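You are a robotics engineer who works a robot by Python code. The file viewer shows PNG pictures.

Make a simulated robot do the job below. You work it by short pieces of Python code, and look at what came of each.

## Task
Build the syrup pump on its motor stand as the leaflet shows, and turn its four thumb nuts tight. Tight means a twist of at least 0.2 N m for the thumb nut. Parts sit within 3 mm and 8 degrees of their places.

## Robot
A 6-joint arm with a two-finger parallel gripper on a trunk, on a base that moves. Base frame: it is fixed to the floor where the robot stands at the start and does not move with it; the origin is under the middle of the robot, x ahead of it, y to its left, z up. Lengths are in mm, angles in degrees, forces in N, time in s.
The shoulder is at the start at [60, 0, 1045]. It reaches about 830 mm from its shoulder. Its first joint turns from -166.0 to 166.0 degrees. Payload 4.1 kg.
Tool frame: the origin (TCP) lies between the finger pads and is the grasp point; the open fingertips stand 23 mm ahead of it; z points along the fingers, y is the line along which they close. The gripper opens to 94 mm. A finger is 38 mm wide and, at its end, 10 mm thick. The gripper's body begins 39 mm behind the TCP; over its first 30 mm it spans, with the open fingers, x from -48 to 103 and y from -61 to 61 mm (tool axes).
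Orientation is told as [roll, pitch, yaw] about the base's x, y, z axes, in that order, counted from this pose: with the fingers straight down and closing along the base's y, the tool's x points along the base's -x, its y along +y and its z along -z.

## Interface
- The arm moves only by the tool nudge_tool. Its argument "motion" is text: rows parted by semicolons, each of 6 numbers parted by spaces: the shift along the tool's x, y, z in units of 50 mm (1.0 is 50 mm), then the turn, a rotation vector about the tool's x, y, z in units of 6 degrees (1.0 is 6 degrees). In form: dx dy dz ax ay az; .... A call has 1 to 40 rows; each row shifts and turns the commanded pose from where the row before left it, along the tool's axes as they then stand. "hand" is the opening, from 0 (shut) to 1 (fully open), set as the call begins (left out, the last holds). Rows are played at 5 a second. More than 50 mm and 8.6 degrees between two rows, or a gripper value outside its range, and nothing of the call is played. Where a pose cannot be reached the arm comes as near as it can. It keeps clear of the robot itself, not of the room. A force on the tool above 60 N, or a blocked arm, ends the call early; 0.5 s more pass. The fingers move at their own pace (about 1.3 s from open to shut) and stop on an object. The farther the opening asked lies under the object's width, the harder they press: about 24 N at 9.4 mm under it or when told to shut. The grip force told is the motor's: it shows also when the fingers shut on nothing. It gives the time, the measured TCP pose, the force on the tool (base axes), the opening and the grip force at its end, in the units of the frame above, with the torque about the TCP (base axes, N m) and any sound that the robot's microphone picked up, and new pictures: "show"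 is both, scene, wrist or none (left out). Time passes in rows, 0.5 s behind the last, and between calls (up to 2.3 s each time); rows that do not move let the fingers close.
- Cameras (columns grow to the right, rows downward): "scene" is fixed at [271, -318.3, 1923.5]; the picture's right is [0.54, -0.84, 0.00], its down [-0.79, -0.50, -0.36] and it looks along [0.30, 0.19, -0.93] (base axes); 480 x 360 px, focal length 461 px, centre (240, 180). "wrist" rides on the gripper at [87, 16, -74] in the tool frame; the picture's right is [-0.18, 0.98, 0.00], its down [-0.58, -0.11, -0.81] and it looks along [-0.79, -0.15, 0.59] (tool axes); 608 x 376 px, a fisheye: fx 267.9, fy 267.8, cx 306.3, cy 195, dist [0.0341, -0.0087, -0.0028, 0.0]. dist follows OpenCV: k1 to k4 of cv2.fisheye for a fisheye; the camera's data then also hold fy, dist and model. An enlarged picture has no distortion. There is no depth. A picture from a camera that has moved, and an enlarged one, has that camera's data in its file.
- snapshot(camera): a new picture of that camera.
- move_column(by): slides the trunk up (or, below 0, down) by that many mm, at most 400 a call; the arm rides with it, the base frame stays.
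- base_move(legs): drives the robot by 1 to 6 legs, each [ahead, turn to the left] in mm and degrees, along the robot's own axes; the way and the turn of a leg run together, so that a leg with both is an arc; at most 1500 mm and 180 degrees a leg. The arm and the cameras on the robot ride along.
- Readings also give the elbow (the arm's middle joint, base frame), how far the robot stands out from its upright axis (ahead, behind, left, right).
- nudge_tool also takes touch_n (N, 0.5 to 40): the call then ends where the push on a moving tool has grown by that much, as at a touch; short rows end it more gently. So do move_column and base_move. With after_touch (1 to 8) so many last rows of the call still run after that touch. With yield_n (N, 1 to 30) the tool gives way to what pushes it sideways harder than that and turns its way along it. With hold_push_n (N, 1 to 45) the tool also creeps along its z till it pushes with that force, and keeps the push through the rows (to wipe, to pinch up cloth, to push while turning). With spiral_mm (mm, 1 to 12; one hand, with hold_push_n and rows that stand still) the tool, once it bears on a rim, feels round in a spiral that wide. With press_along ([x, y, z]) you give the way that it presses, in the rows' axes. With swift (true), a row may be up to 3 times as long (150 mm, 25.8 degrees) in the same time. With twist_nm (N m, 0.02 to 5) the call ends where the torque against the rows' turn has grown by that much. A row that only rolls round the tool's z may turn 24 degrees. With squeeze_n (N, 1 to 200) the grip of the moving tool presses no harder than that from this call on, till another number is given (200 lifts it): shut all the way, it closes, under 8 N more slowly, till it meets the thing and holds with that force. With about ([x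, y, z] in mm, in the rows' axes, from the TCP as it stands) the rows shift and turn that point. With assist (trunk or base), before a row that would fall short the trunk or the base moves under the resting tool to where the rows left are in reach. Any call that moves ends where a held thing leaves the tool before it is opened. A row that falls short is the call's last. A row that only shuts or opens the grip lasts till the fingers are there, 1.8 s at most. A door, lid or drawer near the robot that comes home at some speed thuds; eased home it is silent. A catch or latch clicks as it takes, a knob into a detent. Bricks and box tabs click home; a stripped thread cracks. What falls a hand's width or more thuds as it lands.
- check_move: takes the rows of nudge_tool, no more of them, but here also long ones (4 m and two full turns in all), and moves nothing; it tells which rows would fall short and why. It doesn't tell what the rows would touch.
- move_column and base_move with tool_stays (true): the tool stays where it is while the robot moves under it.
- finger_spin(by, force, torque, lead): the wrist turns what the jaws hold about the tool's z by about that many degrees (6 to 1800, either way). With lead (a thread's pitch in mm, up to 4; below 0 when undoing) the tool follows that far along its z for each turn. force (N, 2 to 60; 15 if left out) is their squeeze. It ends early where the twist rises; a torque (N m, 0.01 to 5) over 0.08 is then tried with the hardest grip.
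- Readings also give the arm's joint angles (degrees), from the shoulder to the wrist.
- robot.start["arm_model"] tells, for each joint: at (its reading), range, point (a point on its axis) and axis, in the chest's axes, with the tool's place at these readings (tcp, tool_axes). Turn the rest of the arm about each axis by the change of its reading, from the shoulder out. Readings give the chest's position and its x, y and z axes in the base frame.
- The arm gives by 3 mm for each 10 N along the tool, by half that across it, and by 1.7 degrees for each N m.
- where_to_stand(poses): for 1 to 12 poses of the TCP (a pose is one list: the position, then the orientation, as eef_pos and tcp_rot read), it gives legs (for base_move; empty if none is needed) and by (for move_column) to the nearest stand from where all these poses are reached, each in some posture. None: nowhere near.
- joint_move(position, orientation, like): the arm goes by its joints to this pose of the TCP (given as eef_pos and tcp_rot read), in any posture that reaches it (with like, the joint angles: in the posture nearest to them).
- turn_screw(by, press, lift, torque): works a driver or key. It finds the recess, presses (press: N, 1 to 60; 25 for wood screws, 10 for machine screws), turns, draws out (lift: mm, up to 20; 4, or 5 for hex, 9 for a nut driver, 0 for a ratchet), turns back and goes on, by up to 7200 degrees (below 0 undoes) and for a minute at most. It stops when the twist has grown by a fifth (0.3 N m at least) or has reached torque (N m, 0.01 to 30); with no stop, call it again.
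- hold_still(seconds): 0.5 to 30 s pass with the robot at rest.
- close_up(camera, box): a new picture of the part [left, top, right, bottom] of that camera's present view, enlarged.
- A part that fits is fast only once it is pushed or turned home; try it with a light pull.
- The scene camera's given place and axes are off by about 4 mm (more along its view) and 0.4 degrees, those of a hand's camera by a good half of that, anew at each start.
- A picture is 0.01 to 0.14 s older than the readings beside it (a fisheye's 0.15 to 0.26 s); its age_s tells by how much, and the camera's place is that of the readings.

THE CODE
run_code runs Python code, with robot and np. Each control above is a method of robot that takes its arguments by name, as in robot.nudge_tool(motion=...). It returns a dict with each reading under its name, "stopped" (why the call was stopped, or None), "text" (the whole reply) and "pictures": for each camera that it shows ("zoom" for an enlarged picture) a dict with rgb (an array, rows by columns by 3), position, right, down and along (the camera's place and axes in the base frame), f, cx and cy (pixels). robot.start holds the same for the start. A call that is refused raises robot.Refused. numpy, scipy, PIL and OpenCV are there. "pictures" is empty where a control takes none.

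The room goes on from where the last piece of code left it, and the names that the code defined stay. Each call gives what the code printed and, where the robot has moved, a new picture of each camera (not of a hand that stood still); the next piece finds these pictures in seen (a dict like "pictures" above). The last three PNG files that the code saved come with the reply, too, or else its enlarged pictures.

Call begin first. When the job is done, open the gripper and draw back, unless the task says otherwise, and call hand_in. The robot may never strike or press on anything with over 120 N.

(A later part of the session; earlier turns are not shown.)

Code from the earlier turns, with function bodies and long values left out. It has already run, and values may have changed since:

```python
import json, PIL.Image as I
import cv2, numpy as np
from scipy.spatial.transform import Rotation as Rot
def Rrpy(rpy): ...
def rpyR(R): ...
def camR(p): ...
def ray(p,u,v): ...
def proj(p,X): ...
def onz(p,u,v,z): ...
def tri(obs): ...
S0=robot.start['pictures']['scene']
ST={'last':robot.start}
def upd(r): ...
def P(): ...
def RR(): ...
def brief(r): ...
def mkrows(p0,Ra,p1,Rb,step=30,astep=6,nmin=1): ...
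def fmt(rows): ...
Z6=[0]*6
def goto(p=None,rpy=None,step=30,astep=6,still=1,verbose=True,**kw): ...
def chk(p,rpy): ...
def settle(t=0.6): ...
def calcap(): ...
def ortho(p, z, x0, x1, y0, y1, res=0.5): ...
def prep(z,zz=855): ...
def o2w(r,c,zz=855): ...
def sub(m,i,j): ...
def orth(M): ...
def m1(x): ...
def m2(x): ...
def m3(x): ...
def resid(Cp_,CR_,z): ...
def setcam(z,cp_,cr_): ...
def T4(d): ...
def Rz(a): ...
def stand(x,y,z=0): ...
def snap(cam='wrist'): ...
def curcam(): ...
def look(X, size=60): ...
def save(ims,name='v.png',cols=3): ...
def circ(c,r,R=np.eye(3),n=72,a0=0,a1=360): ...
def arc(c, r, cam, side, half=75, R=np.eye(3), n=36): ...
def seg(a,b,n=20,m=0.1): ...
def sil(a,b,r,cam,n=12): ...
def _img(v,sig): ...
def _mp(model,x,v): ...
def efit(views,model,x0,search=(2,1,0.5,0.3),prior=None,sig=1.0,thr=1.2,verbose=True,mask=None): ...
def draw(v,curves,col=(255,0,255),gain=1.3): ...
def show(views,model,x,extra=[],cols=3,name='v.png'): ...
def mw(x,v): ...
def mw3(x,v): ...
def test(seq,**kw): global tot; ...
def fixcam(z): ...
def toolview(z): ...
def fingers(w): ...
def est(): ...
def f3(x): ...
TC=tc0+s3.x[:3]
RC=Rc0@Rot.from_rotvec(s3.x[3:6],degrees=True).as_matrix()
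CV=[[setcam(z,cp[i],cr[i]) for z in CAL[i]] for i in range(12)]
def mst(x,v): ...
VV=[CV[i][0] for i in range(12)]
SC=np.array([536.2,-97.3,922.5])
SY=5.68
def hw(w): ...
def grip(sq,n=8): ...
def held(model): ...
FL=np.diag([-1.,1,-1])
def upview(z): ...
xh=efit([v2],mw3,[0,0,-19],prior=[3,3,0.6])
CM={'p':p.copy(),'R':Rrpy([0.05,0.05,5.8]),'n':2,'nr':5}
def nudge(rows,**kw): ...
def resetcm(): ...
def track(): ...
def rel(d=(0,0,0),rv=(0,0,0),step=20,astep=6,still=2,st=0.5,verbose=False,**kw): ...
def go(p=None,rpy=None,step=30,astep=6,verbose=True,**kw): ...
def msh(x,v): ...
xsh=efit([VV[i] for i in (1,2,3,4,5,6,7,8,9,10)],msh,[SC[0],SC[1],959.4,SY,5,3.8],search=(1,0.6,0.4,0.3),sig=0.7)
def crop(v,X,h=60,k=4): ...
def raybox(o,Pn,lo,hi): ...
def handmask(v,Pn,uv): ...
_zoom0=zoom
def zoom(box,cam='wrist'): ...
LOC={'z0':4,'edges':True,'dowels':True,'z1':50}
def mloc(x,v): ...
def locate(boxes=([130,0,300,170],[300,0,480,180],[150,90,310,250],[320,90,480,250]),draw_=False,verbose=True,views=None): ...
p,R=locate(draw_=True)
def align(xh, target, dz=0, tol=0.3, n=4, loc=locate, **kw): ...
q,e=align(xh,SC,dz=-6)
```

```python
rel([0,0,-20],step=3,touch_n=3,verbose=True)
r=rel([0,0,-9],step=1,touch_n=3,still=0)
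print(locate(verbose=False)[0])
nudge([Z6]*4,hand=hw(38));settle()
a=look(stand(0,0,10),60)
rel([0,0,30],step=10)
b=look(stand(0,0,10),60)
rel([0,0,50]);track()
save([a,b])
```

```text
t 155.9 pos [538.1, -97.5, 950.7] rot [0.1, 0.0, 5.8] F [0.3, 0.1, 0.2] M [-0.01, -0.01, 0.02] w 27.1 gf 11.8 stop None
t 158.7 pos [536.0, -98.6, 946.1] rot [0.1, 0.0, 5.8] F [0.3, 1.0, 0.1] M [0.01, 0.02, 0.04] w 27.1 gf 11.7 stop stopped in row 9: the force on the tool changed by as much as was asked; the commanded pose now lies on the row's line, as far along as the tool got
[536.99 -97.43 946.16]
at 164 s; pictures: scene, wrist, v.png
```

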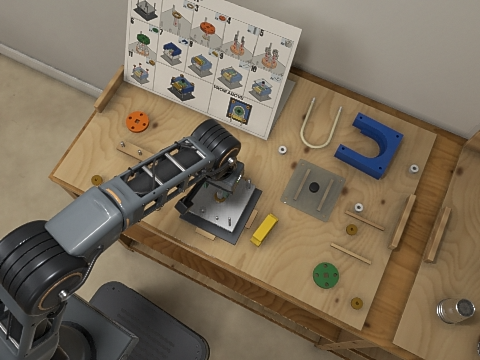

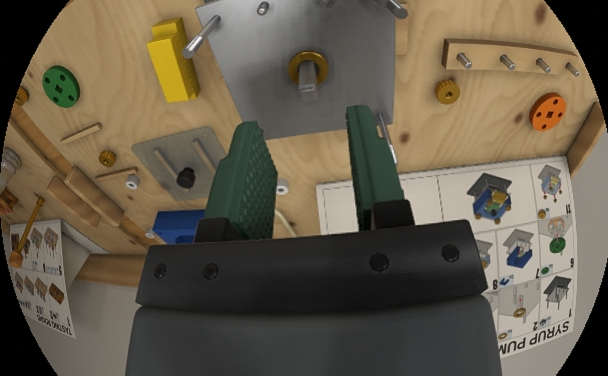

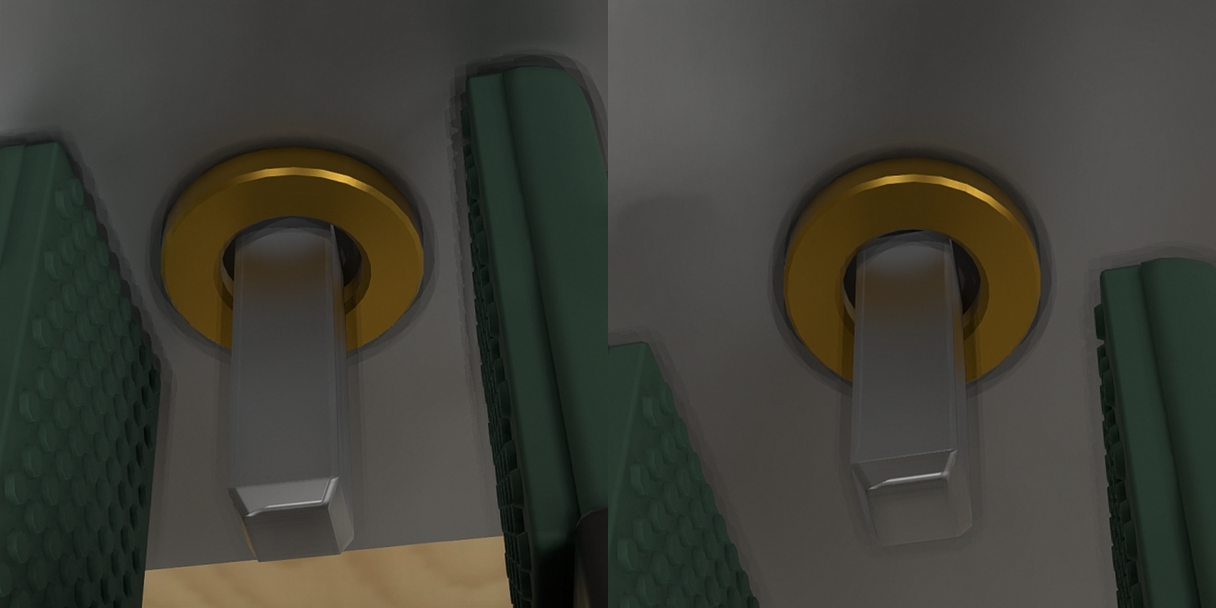

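```python
go([545,100,1030],[0,0,SY],hand=hw(80))
go([545,120,975],[0,0,SY])
OA=[look([606,206,872],90)];PA=[look([543,52,880],60),look([538,98,880],60),look([533,143,880],60),look([529,188,880],60)]
go([590,160,975],[0,0,70])
OA.append(look([606,206,872],90));PB=[look([533,143,880],60),look([529,188,880],60)]
go([596,205,955],[0,0,SY])
OA.append(look([606,206,872],90))
save(OA+[PA[0],PA[2],PB[1]])
```

```text
t 166.7 pos [547.0, 100.6, 1030.9] rot [0.1, 0.0, 5.8] F [-0.5, 1.1, 0.1] M [0.0, 0.02, 0.05] w 78.1 gf 0.0 stop None
t 168.1 pos [546.7, 118.4, 975.9] rot [0.1, 0.0, 5.8] F [-0.1, -0.3, 0.0] M [0.02, -0.03, -0.01] w 78.1 gf 0.1 stop None
t 171.3 pos [588.6, 159.7, 974.0] rot [0.0, -0.1, 70.1] F [0.5, 0.4, 0.6] M [0.01, -0.01, -0.02] w 78.1 gf 0.0 stop None
t 174.5 pos [596.7, 204.4, 956.4] rot [0.0, -0.2, 5.6] F [0.0, 0.5, 0.6] M [0.02, 0.0, -0.06] w 78.1 gf 0.0 stop None
at 175 s; pictures: scene, wrist, v.png
```

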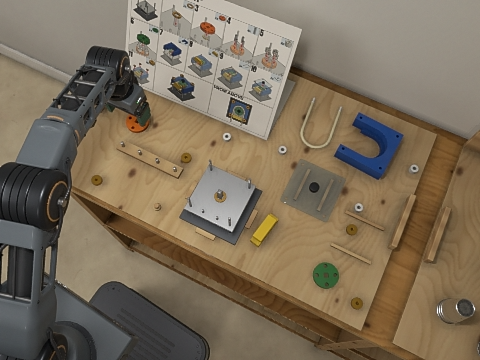

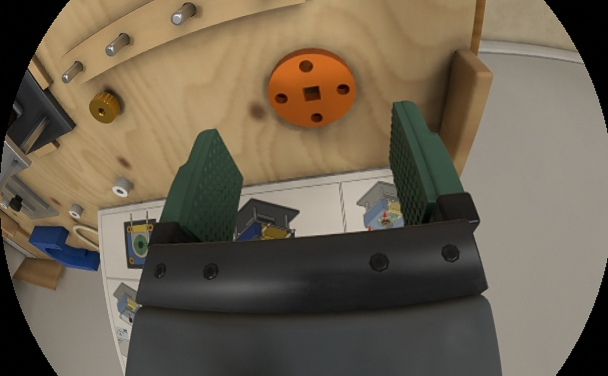

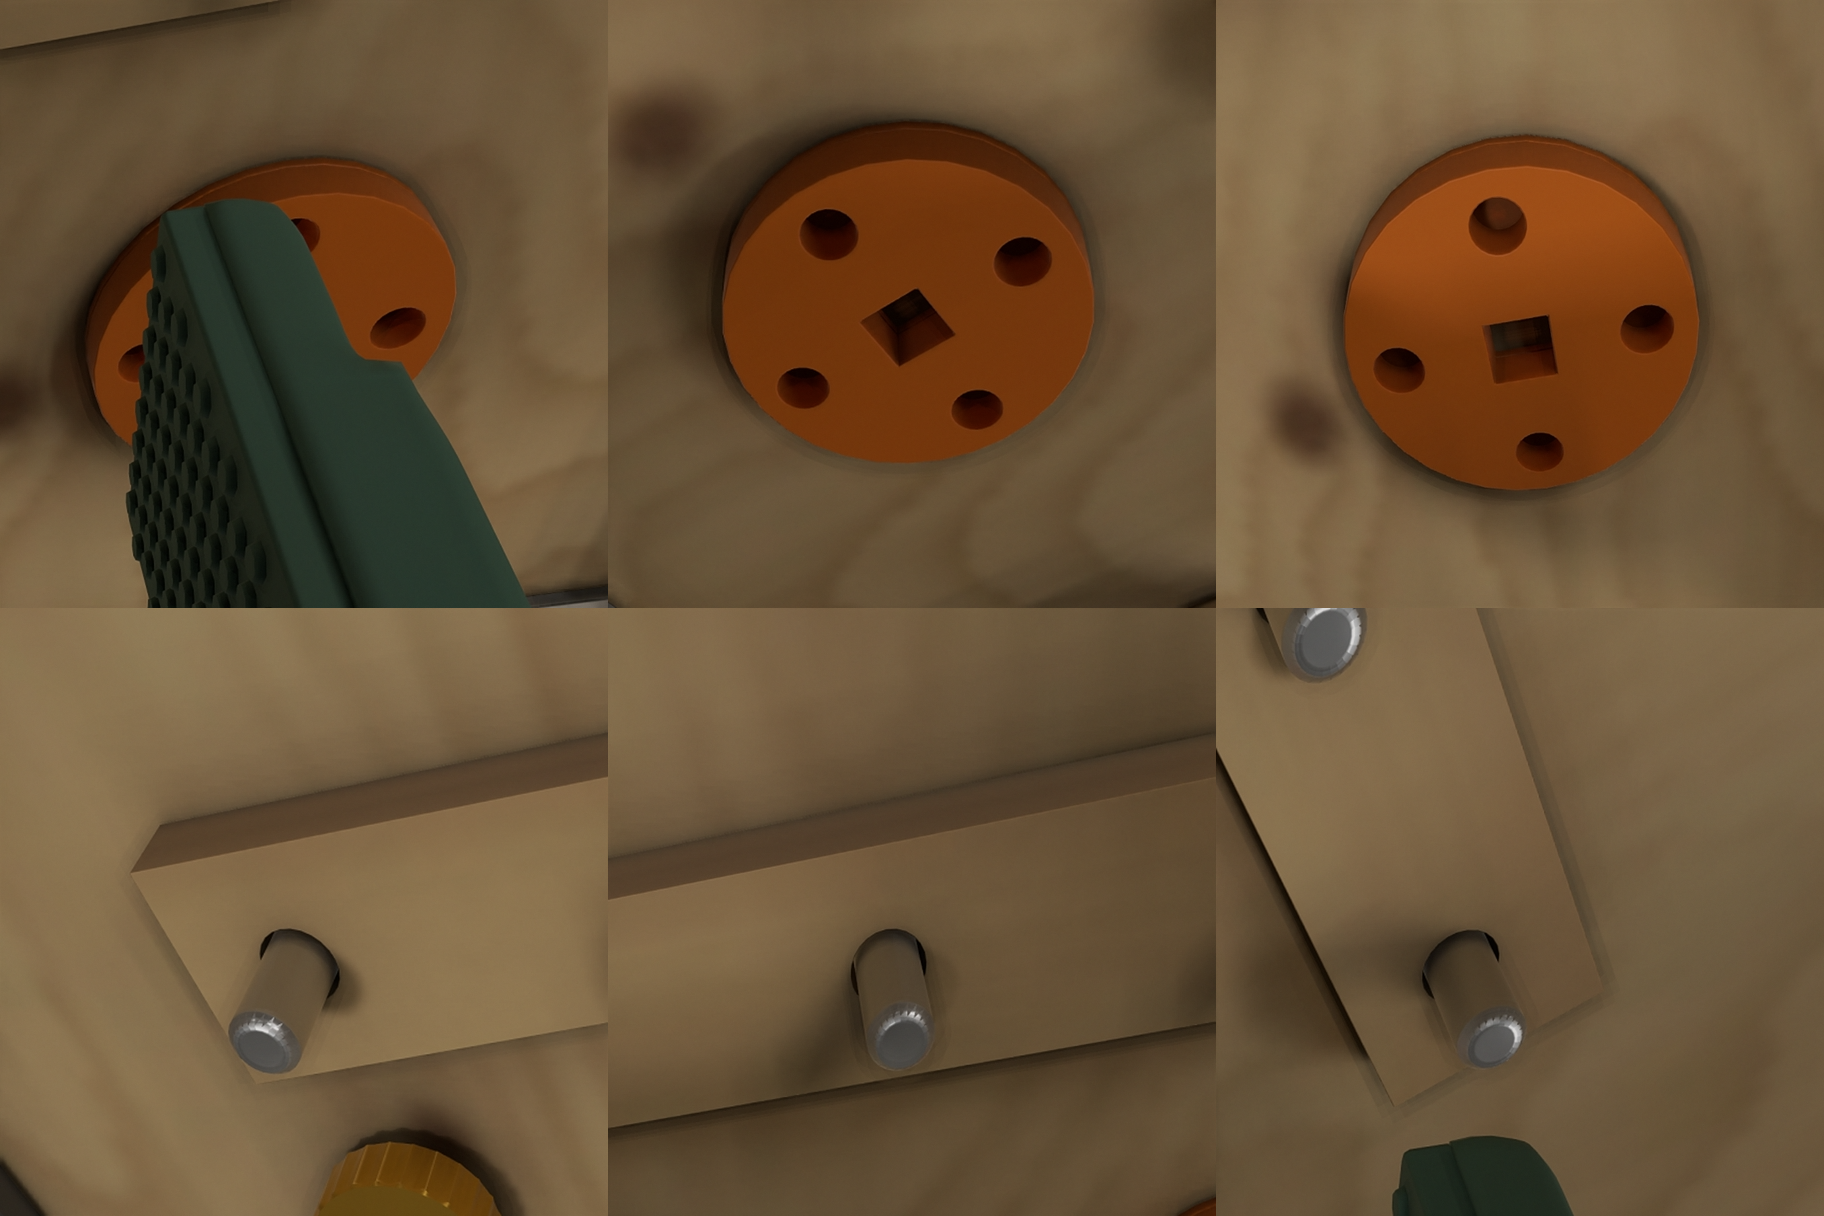

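```python
c0,e=tri([(OA[1],908-608,326),(OA[2],1520-1216,349)]);print(c0,e)
hs=[onz(OA[2],u-1216,v,c0[2])-c0 for u,v in[(1497,226),(1647,328),(1540,452),(1399,370)]]
print([(round(np.linalg.norm(h),2),round(np.degrees(np.arctan2(h[1],h[0])),1)) for h in hs])
def disc(c,R,Ro,rh,Rh,s,v,outer=True):
    cs=[circ(c,Ro,R,90)] if outer else []
    for k in range(4):
        a=k*np.pi/2;e1=R@np.array([np.cos(a),np.sin(a),0]);e2=R@np.array([-np.sin(a),np.cos(a),0])
        cs.append(circ(c+Rh*e1,rh,R,24));cs.append(seg(c+s*e1-s*e2,c+s*e1+s*e2,10,0.12))
    return cs
def mo(x,v): return disc(x[:3],Rz(x[3]),x[4],x[5],x[6],x[7],v)+[arc(x[:3]-[0,0,x[8]],x[4],v,1,50)]
xo=efit(OA[1:],mo,[*c0,6,30,4.3,20,5.3,10],mask=handmask)
p3,e=tri([(PA[2],902-608,1041-608),(PB[0],304,304)]);
save([draw(v,mo(xo,v)) for v in OA[1:]]+[PA[1],PA[3],PB[0]])
```

```text
[605.69 206.62 873.3 ] [0.68, 0.68]
[(np.float64(19.89), np.float64(-174.7)), (np.float64(21.1), np.float64(93.4)), (np.float64(21.89), np.float64(6.3)), (np.float64(20.66), np.float64(-81.8))]
fit [605.42 206.67 872.92   5.64  29.1    4.27  20.88   5.42   9.8 ] n 362 med 0.053 inl 0.81
at 175 s; pictures: v.png
```

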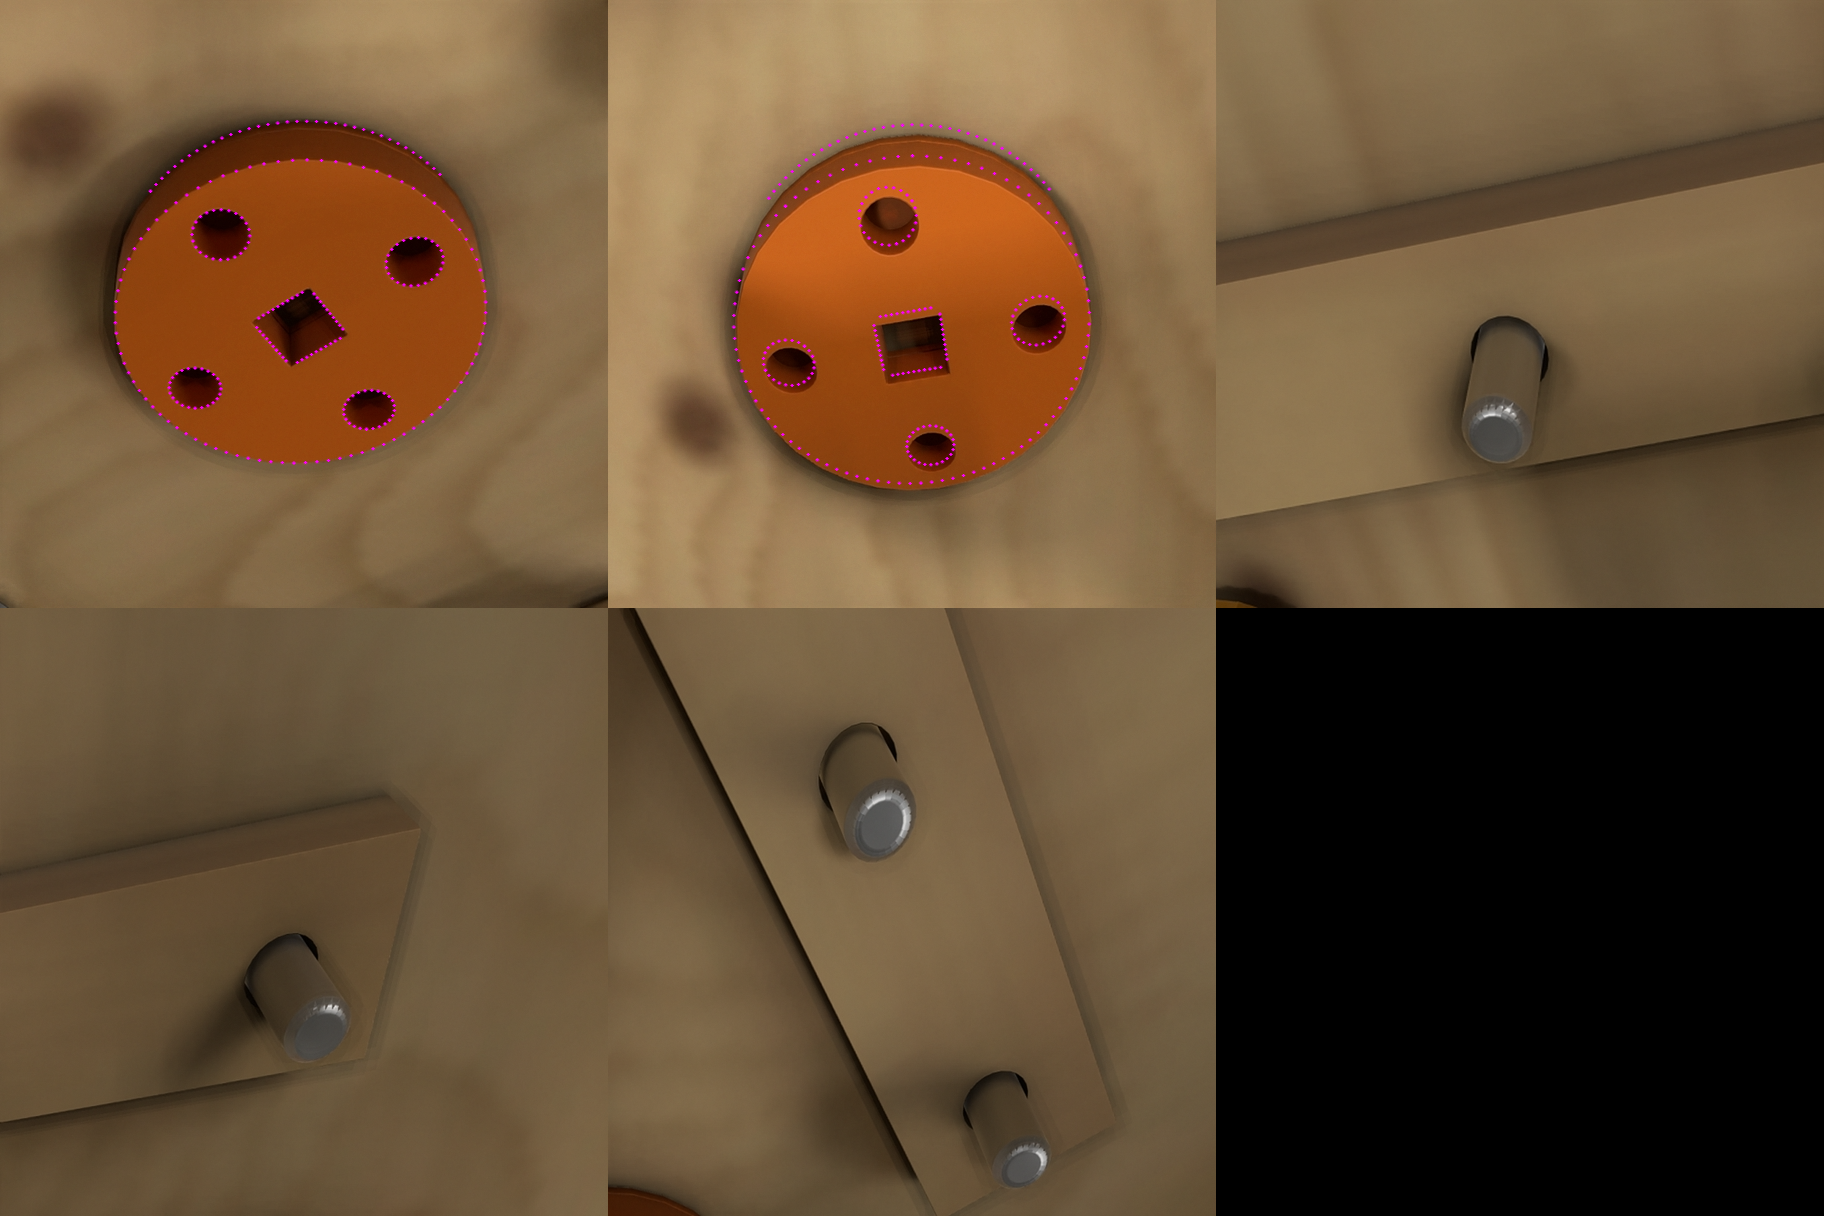

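```python
for v,px in[(OA[1],(300,326)),(OA[2],(304,349))]:
    c=onz(v,*px,872)
    x=efit([v],lambda x,v:mo(np.r_[x[0],x[1],872,x[2:]],v),[c[0],c[1],5.6,29.1,4.3,20.9,5.4,9.8],mask=handmask)
print(tri([(PA[2],902-608,1041-608),(PB[0],883-608,823-608)]),tri([(PA[3],322,1028-608),(PB[1],1497-1216,1043-608)]))
print(tri([(PA[2],888-608,966-608),(PB[0],858-608,768-608)]),tri([(PA[3],281,972-608),(PB[1],1461-1216,968-608)]))
```

```text
fit [605.73 207.33   5.64  29.24   4.3   20.99   5.48   9.88] n 262 med 0.040 inl 0.95
fit [607.51 206.81   5.59  29.3    4.29  21.03   5.46   9.91] n 262 med 0.033 inl 0.96
(array([536.05, 143.14, 894.01]), [0.42, 0.42]) (array([530.81, 192.5 , 893.62]), [0.18, 0.18])
(array([536.01, 143.17, 875.91]), [0.39, 0.39]) (array([531.15, 192.16, 876.72]), [0.25, 0.25])
at 175 s; pictures: none, as the robot has not moved
```

```python
OD=(29.3,4.3,21.0,5.47,9.9)
def mo4(x,v): return mo(np.r_[x[:4],OD],v)
def mo6(x,v):
    R=Rot.from_euler('xyz',[x[4],x[5],x[3]],degrees=True).as_matrix()
    return disc(x[:3],R,*OD[:4],v)+[arc(x[:3]-R@[0,0,OD[4]],OD[0],v,1,50,R)]
xo=np.array([606.6,206.9,872,5.6])
go([606.6,206.9,912],[0,0,5.62],hand=hw(72))
v=look(xo[:3],85);x=efit([v],mo4,xo,prior=[3,3,0.6,3],mask=handmask);d=x[:3]-v['tp2'];print(d,rpyR(v['tR2']))
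rel([d[0],d[1],-12],step=5);track()
v=look(xo[:3],85);x=efit([v],mo4,xo,prior=[3,3,0.6,3],mask=handmask);d=x[:3]-v['tp2'];print(d,rpyR(v['tR2']))
rel([d[0],d[1],d[2]+14.5],step=3,touch_n=4);track()
v=upview(look(xo[:3],85));x=efit([v],mo4,[0,0,-14.5,0],prior=[3,3,0.6,3],mask=handmask)
show([v],mo4,x)
```

```text
t 176.5 pos [607.3, 207.7, 911.8] rot [-0.2, -0.1, 5.5] F [0.7, -0.1, 0.1] M [0.01, -0.03, 0.01] w 70.7 gf 0.2 stop None
fit [606.02 207.3  872.01   7.36] n 15 med 0.107 inl 0.67
[ -0.99  -0.28 -39.93] [-0.17 -0.11  5.56]
fit [606.47 208.36 871.72   5.89] n 17 med 0.069 inl 0.59
[  0.2    0.96 -27.82] [-0.14 -0.04  5.53]
t 179.5 pos [604.8, 207.0, 895.0] rot [-0.3, -0.2, 5.4] F [-0.7, 0.0, 0.0] M [-0.05, 0.02, 0.02] w 70.7 gf 0.0 stop stopped in row 4: the force on the tool changed by as much as was asked; the commanded pose now lies on the row's line, as far along as the tool got
fit [ -1.52  -0.82 -14.43   0.38] n 30 med 0.114 inl 0.63
at 180 s; pictures: scene, wrist, v.png
```

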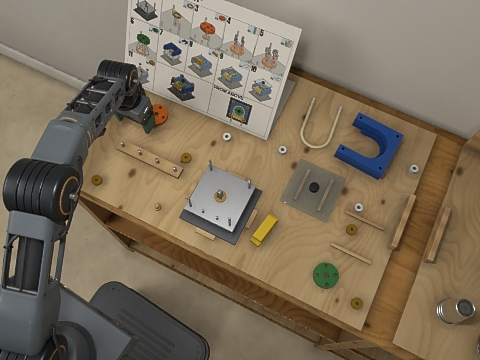

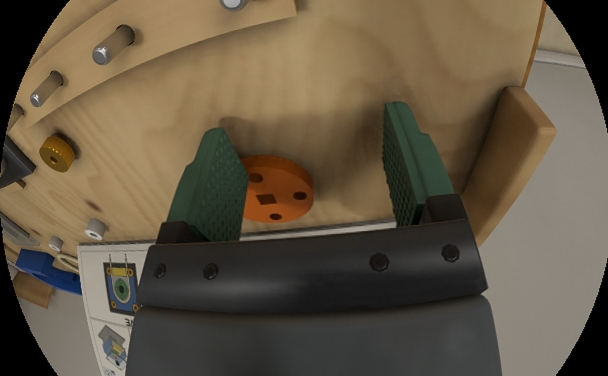

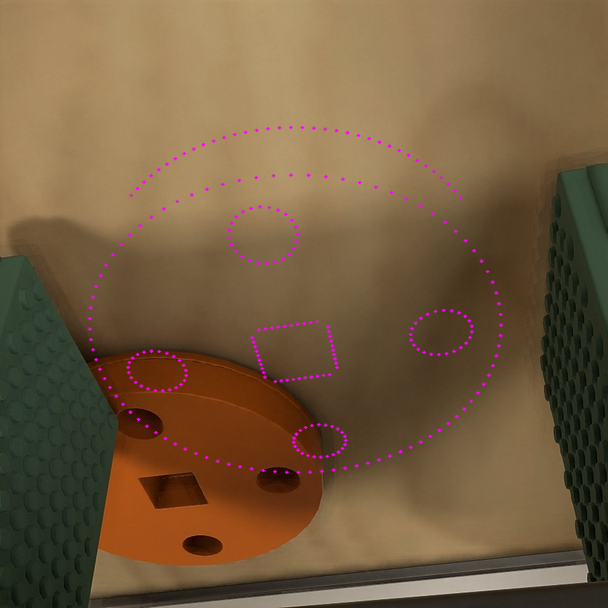

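```python
import os,glob
rel([0,0,50],step=10);track();brief(ST['last'])
fs=sorted(glob.glob('*.png'),key=os.path.getmtime)[-24:];print(fs)
```

```text
t 182.0 pos [606.9, 207.1, 944.3] rot [-0.2, -0.1, 5.5] F [-0.3, -0.5, -1.0] M [0.0, 0.02, 0.03] w 70.7 gf 0.0 stop None
['cal.png', 'v.png']
at 182 s; pictures: scene, wrist
```

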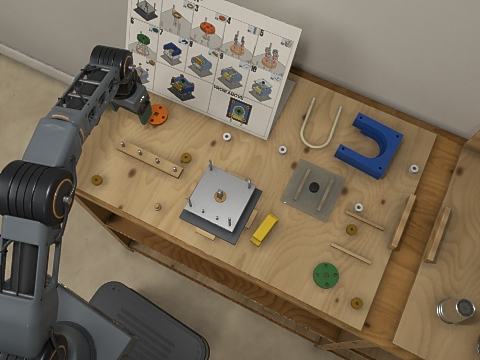

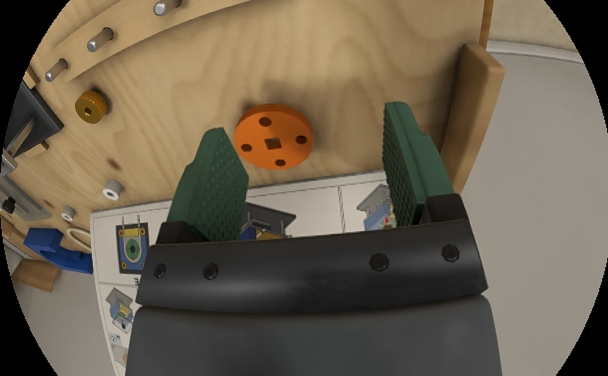

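```python
print(os.getcwd(),sorted(os.listdir('.'))[-30:])
v=zoom([215,70,345,200]);w=snap()
c=onz(w,274,143,872);print(c)
hs=[onz(w,u,v_,872)-c for u,v_ in[(265,122),(301,140),(280,162),(246,148)]]
print([(round(np.linalg.norm(h),2),round(np.degrees(np.arctan2(h[1],h[0])),1)) for h in hs])
s=zoom([110,85,190,145],'scene')
save([v,s])
```

```text
/workdir/runs/start0 ['.link', '.mark', '.new', '.shown', 'cal.png', 'now.json', 'pics', 'printed.txt', 'v.png']
[649.83 178.56 872.  ]
[(np.float64(20.31), np.float64(-172.2)), (np.float64(20.03), np.float64(93.2)), (np.float64(20.73), np.float64(3.1)), (np.float64(22.28), np.float64(-82.9))]
at 182 s; pictures: v.png
```

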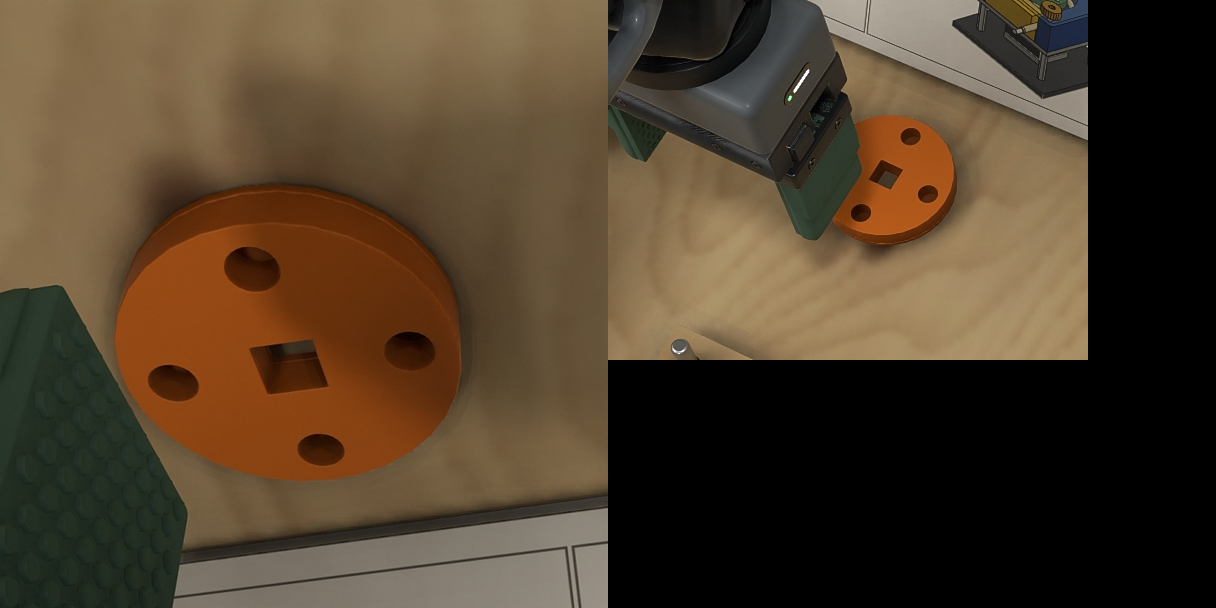

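```python
fs=sorted(glob.glob('pics/*.png'),key=os.path.getmtime)[-22:];print([os.path.basename(f) for f in fs])
zs=[f for f in fs if 'zoom' in f][-6:-2];print(zs)
save([np.array(I.open(f).convert('RGB')) for f in zs],cols=4)
```

```text
['194_zoom.png', '002_zoom.png', '254_wrist.png', '288_wrist.png', '054_zoom.png', '085_zoom.png', '209_zoom.png', '352_zoom.png', '396_wrist.png', '396_scene.png', '238_wrist.png', '355_zoom.png', '264_scene.png', '315_wrist.png', '015_zoom.png', '124_zoom.png', '278_wrist.png', '093_wrist.png', '332_wrist.png', '244_wrist.png', '086_zoom.png', '031_zoom.png']
['pics/352_zoom.png', 'pics/355_zoom.png', 'pics/015_zoom.png', 'pics/124_zoom.png']
at 182 s; pictures: none, as the robot has not moved
```

```python
fs=sorted(glob.glob('pics/*.png'))[-26:];print([os.path.basename(f) for f in fs])
zs=[f for f in fs if 'zoom' in f][-6:-2];print(zs)
save([np.array(I.open(f).convert('RGB')) for f in zs],'v2.png',cols=4)
```

```text
['382_zoom.png', '383_zoom.png', '384_zoom.png', '385_zoom.png', '388_wrist.png', '389_zoom.png', '390_zoom.png', '391_zoom.png', '394_wrist.png', '395_zoom.png', '396_scene.png', '396_wrist.png', '399_wrist.png', '400_zoom.png', '403_wrist.png', '404_zoom.png', '407_wrist.png', '408_zoom.png', '409_scene.png', '409_wrist.png', '412_wrist.png', '413_scene.png', '413_wrist.png', '414_zoom.png', '415_wrist.png', '416_zoom.png']
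['pics/395_zoom.png', 'pics/400_zoom.png', 'pics/404_zoom.png', 'pics/408_zoom.png']
at 182 s; pictures: none, as the robot has not moved
```

View /workdir/runs/start0/v2.png

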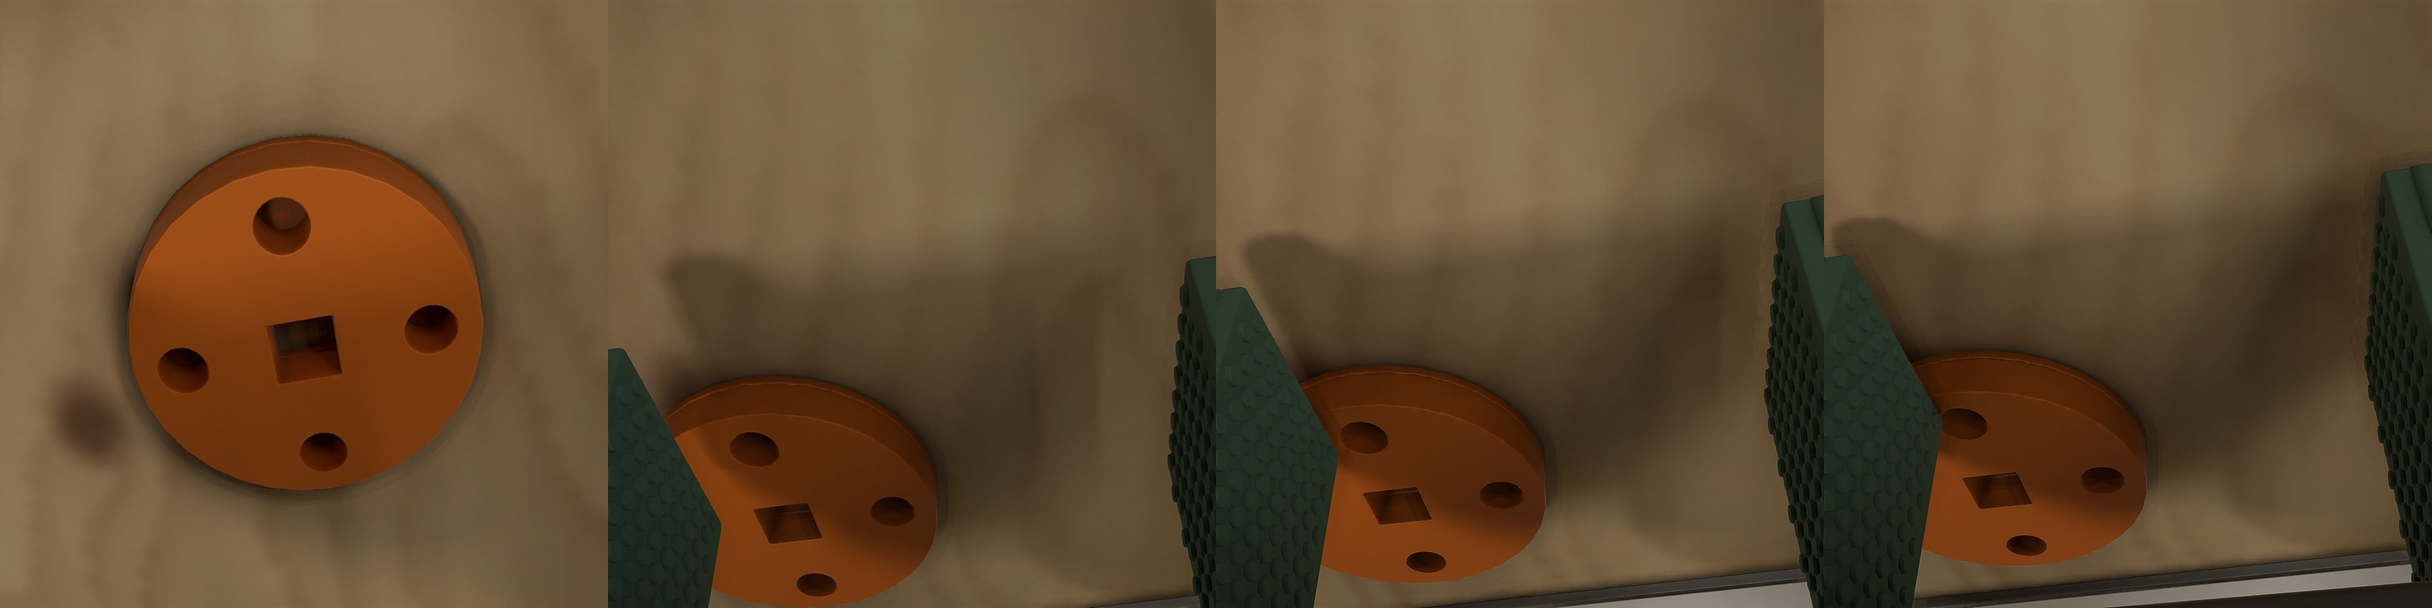

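```python
_efit=efit
FQ={}
def efit(views,model,x0,need=None,**kw):
    import io,contextlib
    vb=kw.pop('verbose',True);buf=io.StringIO()
    with contextlib.redirect_stdout(buf): x=_efit(views,model,x0,verbose=True,**kw)
    s=buf.getvalue();t=s.split();FQ.update(n=int(t[-5]),med=float(t[-3]),inl=float(t[-1]))
    if vb: print(s,end='')
    if need and (FQ['n']*FQ['inl']<need or FQ['inl']<0.55):
        show(views,model,x,cols=2);raise RuntimeError('bad fit '+s)
    return x
A=tri([(S0,238.4,106.2),(CV[0][3],383.5,184)]);B=tri([(S0,143.3,38.6),(CV[0][3],536,205)]);print(A,B)
bl=onz(S0,266,140,864);br=onz(S0,125,82,864);print(bl,br)
for X in(A[0],B[0],bl,br): print(Rz(SY).T@(X-SC*[1,1,0]))
print(Rz(SY).T@(np.array([650,178.5,0])-SC*[1,1,0]),Rz(SY).T@(np.array([690,-14,0])-SC*[1,1,0]))
print(chk([650,178.5,886],[0,0,5.6]),chk([650,178.5,1020],[0,0,5.6]))
```

```text
(array([764.9 ,  -4.03, 905.8 ]), [4.2, 4.2]) (array([760.05, 272.27, 990.05]), [0.68, 0.68])
[741.1  -98.54 864.  ] [685.99 309.61 864.  ]
[236.81  70.18 905.8 ]
[259.32 345.6  990.05]
[203.78 -21.51 864.  ]
[189.33 390.09 864.  ]
[140.54 263.18   0.  ] [161.29  67.67   0.  ]
every row is in reach every row is in reach
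at 182 s; pictures: scene, wrist
```

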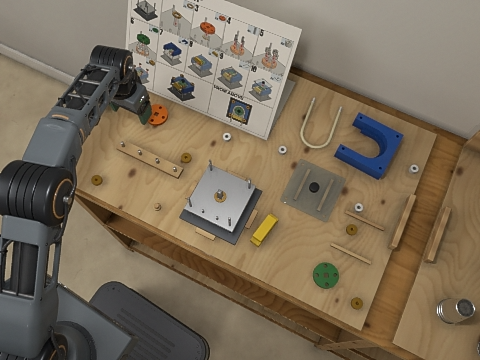

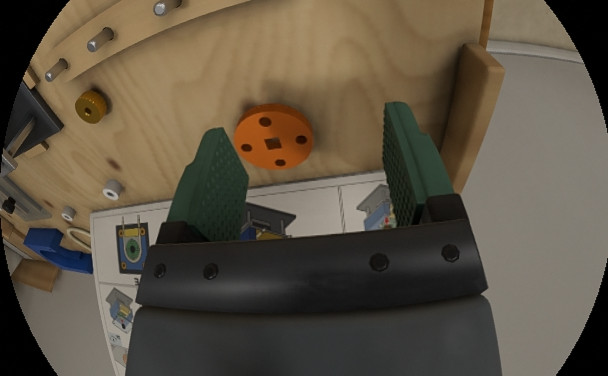

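```python
xo=np.array([650,178.5,872,5.6])
xo=efit([zoom([215,70,345,200])],mo4,xo,prior=[3,3,0.4,3],mask=handmask,need=120)
go([xo[0],xo[1],912],[0,0,xo[3]],hand=hw(72))
v=look(xo[:3],85);x=efit([v],mo4,xo,prior=[3,3,0.6,3],mask=handmask,need=120);d=x[:3]-v['tp2'];print(d,rpyR(v['tR2']))
rel([d[0],d[1],-12],step=5);track()
v=look(xo[:3],85);x=efit([v],mo4,xo,prior=[3,3,0.6,3],mask=handmask,need=120);d=x[:3]-v['tp2'];print(d,rpyR(v['tR2']))
rel([d[0],d[1],d[2]+14.5],step=3,touch_n=4);track()
v=upview(look(xo[:3],85));x=efit([v],mo4,[0,0,-14.5,0],prior=[3,3,0.6,3],mask=handmask,need=120)
show([v],mo4,x)
```

```text
fit [650.65 177.83 871.96   5.39] n 257 med 0.041 inl 0.87
t 183.7 pos [650.2, 177.7, 912.3] rot [-0.2, -0.1, 5.5] F [0.0, -0.1, 0.8] M [0.0, 0.02, 0.0] w 70.7 gf 0.0 stop None
fit [650.   178.14 871.86   5.38] n 262 med 0.043 inl 0.94
[ -0.79  -0.44 -40.47] [-0.15 -0.08  5.54]
fit [650.32 178.6  871.82   5.38] n 262 med 0.044 inl 0.90
[ -0.07  -0.23 -28.33] [-0.18 -0.08  5.55]
fit [  0.3    0.55 -14.37  -0.28] n 256 med 0.047 inl 0.88
at 187 s; pictures: scene, wrist, v.png
```

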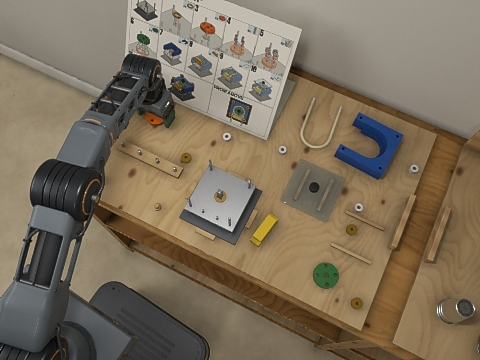

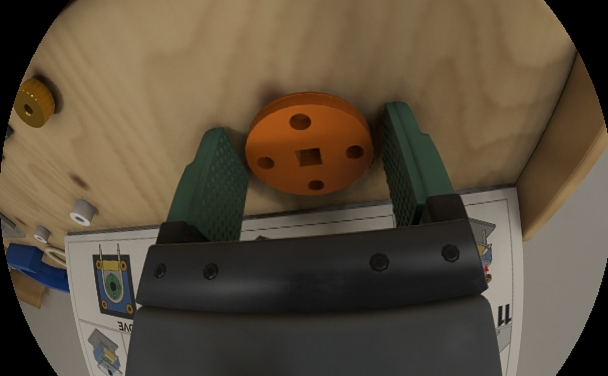

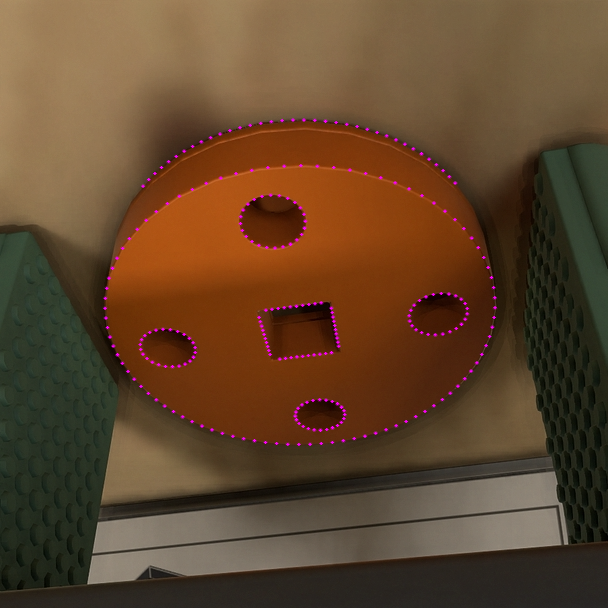

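```python
grip(18)
rel([0,0,15],step=5)
def inhand(model,x0,size,need,prior=None,**kw):
    v=upview(look(P()+RR()@FL@np.array(x0[:3]),size));x=efit([v],model,x0,prior=prior,mask=handmask,need=need,**kw);return x,v
xh,v=inhand(mo6,[0.3,0,-14.4,0,0,0],85,120,prior=[3,3,0.6,3,3,3])
go([630,178,1020],[0,0,SY])
go([SC[0],SC[1],1020],[0,0,SY])
go([SC[0],SC[1],995],[0,0,SY])
xh,v=inhand(mo6,xh,85,120,prior=[3,3,0.6,3,3,3])
p,R=locate(draw_=True);print(p,rpyR(R))
```

```text
t 189.8 pos [649.9, 177.1, 888.5] rot [-0.3, -0.1, 5.5] F [-0.4, -0.1, -0.7] M [-0.02, -0.01, -0.01] w 58.1 gf 15.4 stop None
fit [  0.63   0.1  -14.66  -0.17   0.31  -0.27] n 246 med 0.048 inl 0.87
t 193.4 pos [631.2, 178.1, 1019.6] rot [-0.2, -0.1, 5.5] F [0.0, 0.0, -0.2] M [-0.03, 0.01, 0.0] w 58.1 gf 16.0 stop None
t 196.4 pos [534.6, -98.7, 1018.5] rot [0.2, 0.2, 5.6] F [0.3, -0.6, 0.1] M [0.0, 0.02, 0.0] w 58.1 gf 16.4 stop None
t 197.6 pos [536.1, -97.4, 994.0] rot [0.2, 0.2, 5.6] F [0.0, -0.4, 0.3] M [0.0, 0.0, -0.01] w 58.1 gf 16.1 stop None
fit [  0.68   0.09 -14.69  -0.17   0.33  -0.17] n 247 med 0.042 inl 0.91
fit [ 0.63 -0.37 -1.25 -0.03  0.02  0.  ] n 169 med 0.042 inl 0.76
[535.07 -96.77 995.22] [0.19 0.26 5.59]
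at 198 s; pictures: scene, wrist, v.png
```

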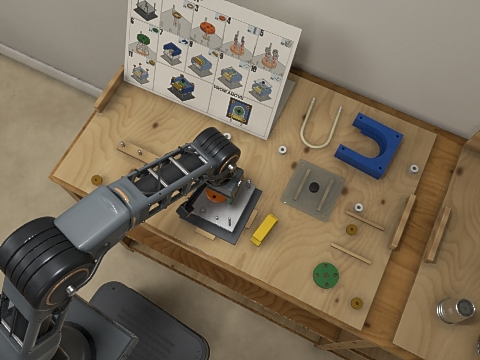

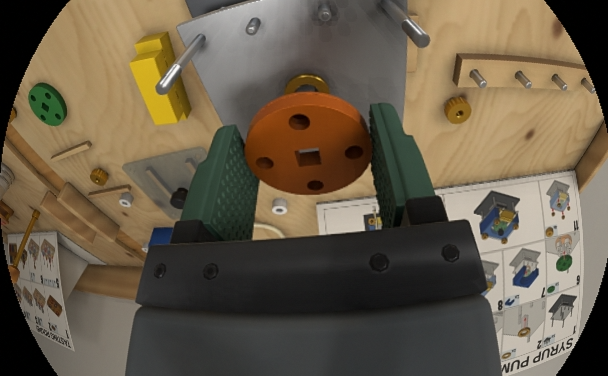

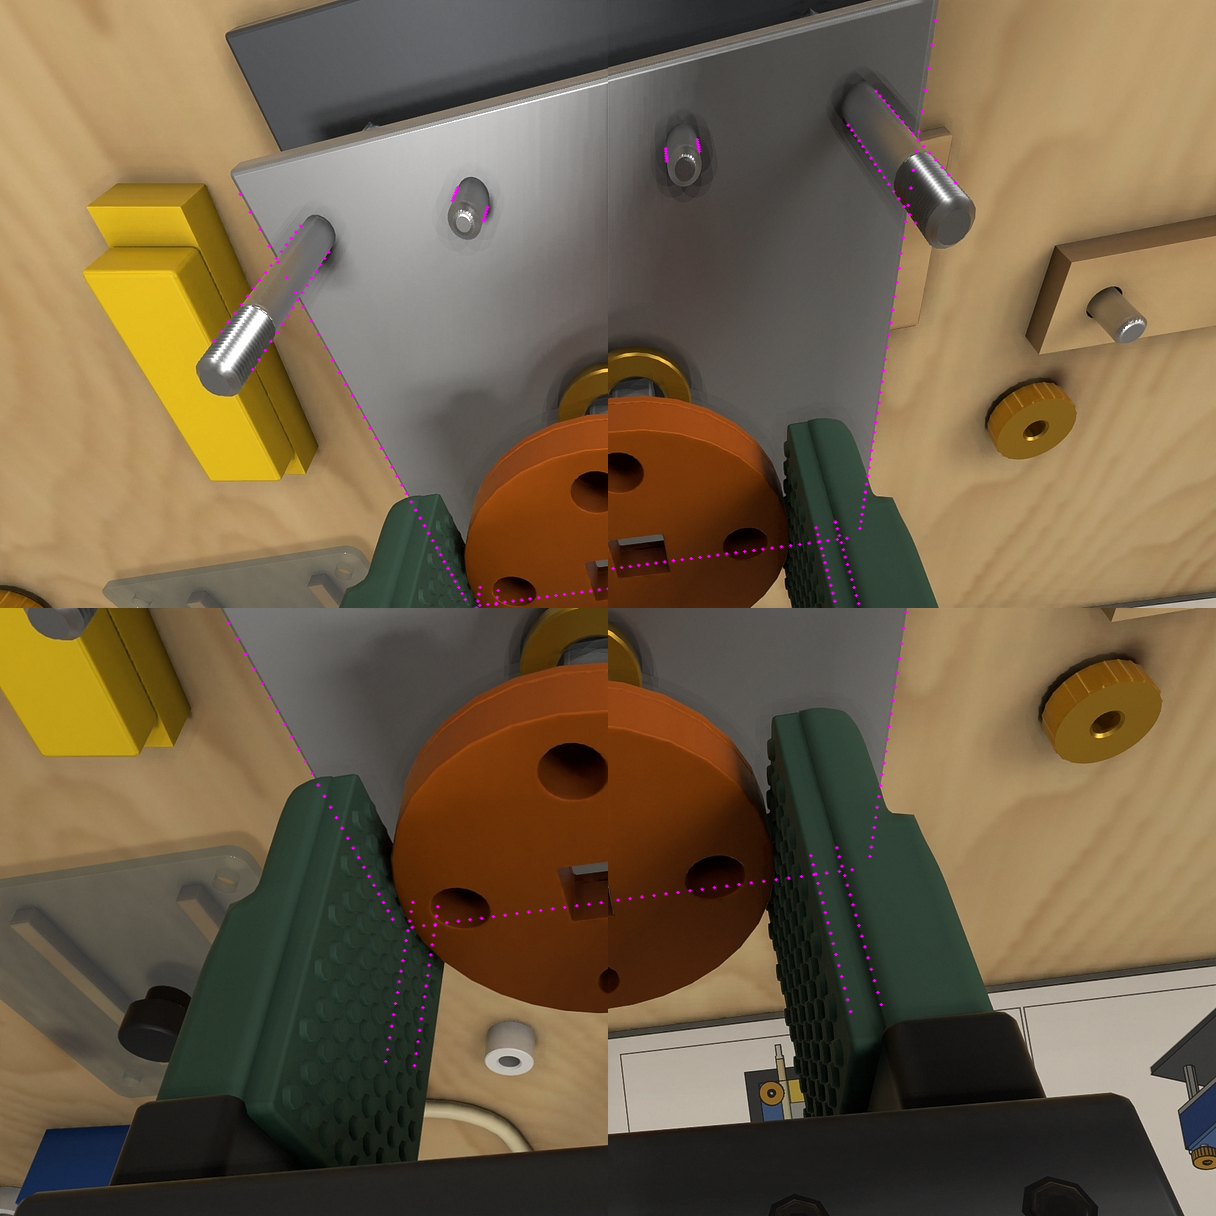

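```python
q,e=align(xh,SC,dz=-8)
if np.linalg.norm(e)<0.6:
    r=rel([0,0,-14],step=1.5,touch_n=3,verbose=True)
    a=look(stand(0,0,30),80);save([a])
```

```text
held at [535.67 -96.57 980.52] err [ 0.53 -0.73] rpy [0.19 0.26 5.59]
held at [536.38 -97.49 972.48] err [-0.18  0.19] rpy [0.21 0.26 5.58]
t 201.6 pos [536.6, -97.7, 972.1] rot [0.2, 0.2, 5.6] F [0.4, -0.3, -0.9] M [-0.02, 0.0, 0.03] w 58.1 gf 16.6 stop None
at 202 s; pictures: scene, wrist, v.png
```

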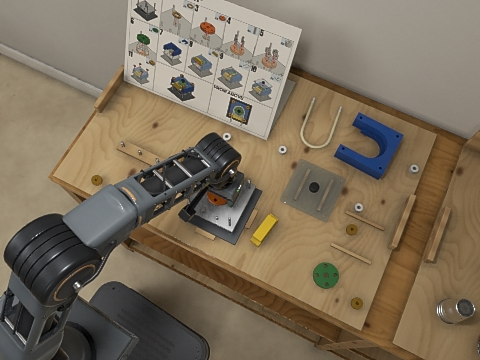

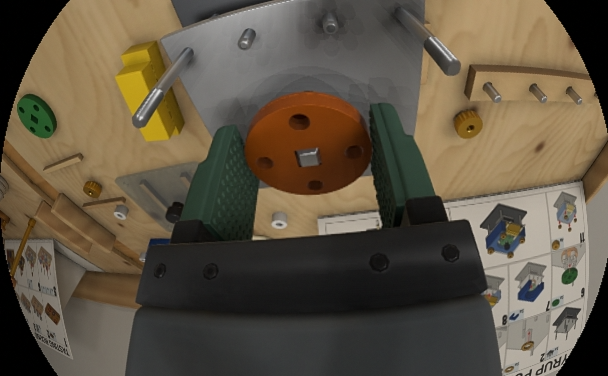

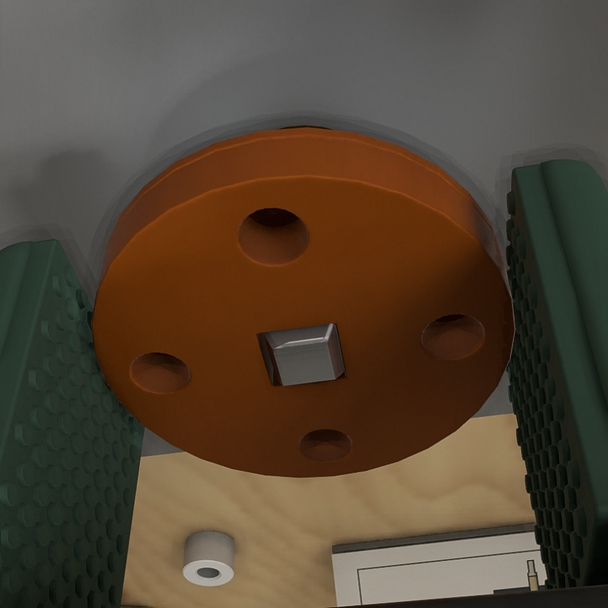

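```python
r=rel([0,0,-17],step=3,touch_n=3,verbose=True)
if not r['stopped']: r=rel([0,0,-10],step=1,touch_n=3,still=0)
p,R=locate(verbose=False);print(p,p+R@FL@xh[:3],est()[0])
if est()[0][2]<951.5:
    nudge([Z6]*4,hand=hw(68));settle()
    rel([0,0,30],step=10);rel([0,0,40]);track()
    v=look(stand(0,0,13),85);p,R=locate(verbose=False)
    v=setcam(v,p+R@TC,R@RC)
    xd=efit([v],mo6,[SC[0],SC[1],935.5,SY,0,0],mask=handmask,need=100)
    show([v],mo6,xd)
```

```text
t 203.9 pos [537.2, -97.9, 955.1] rot [0.2, 0.2, 5.6] F [0.4, 0.1, 0.2] M [0.04, -0.01, 0.01] w 58.1 gf 16.5 stop None
t 206.6 pos [536.6, -97.0, 950.9] rot [0.2, 0.2, 5.6] F [-0.3, 0.3, 0.4] M [0.0, -0.03, 0.0] w 58.1 gf 16.9 stop stopped in row 8: the force on the tool changed by as much as was asked; the commanded pose now lies on the row's line, as far along as the tool got
[536.33 -97.46 951.73] [536.94 -97.29 937.04] [536.48 -97.18 950.66]
fit [536.54 -97.1  937.09   5.47   0.1    0.14] n 244 med 0.069 inl 0.88
at 212 s; pictures: scene, wrist, v.png
```

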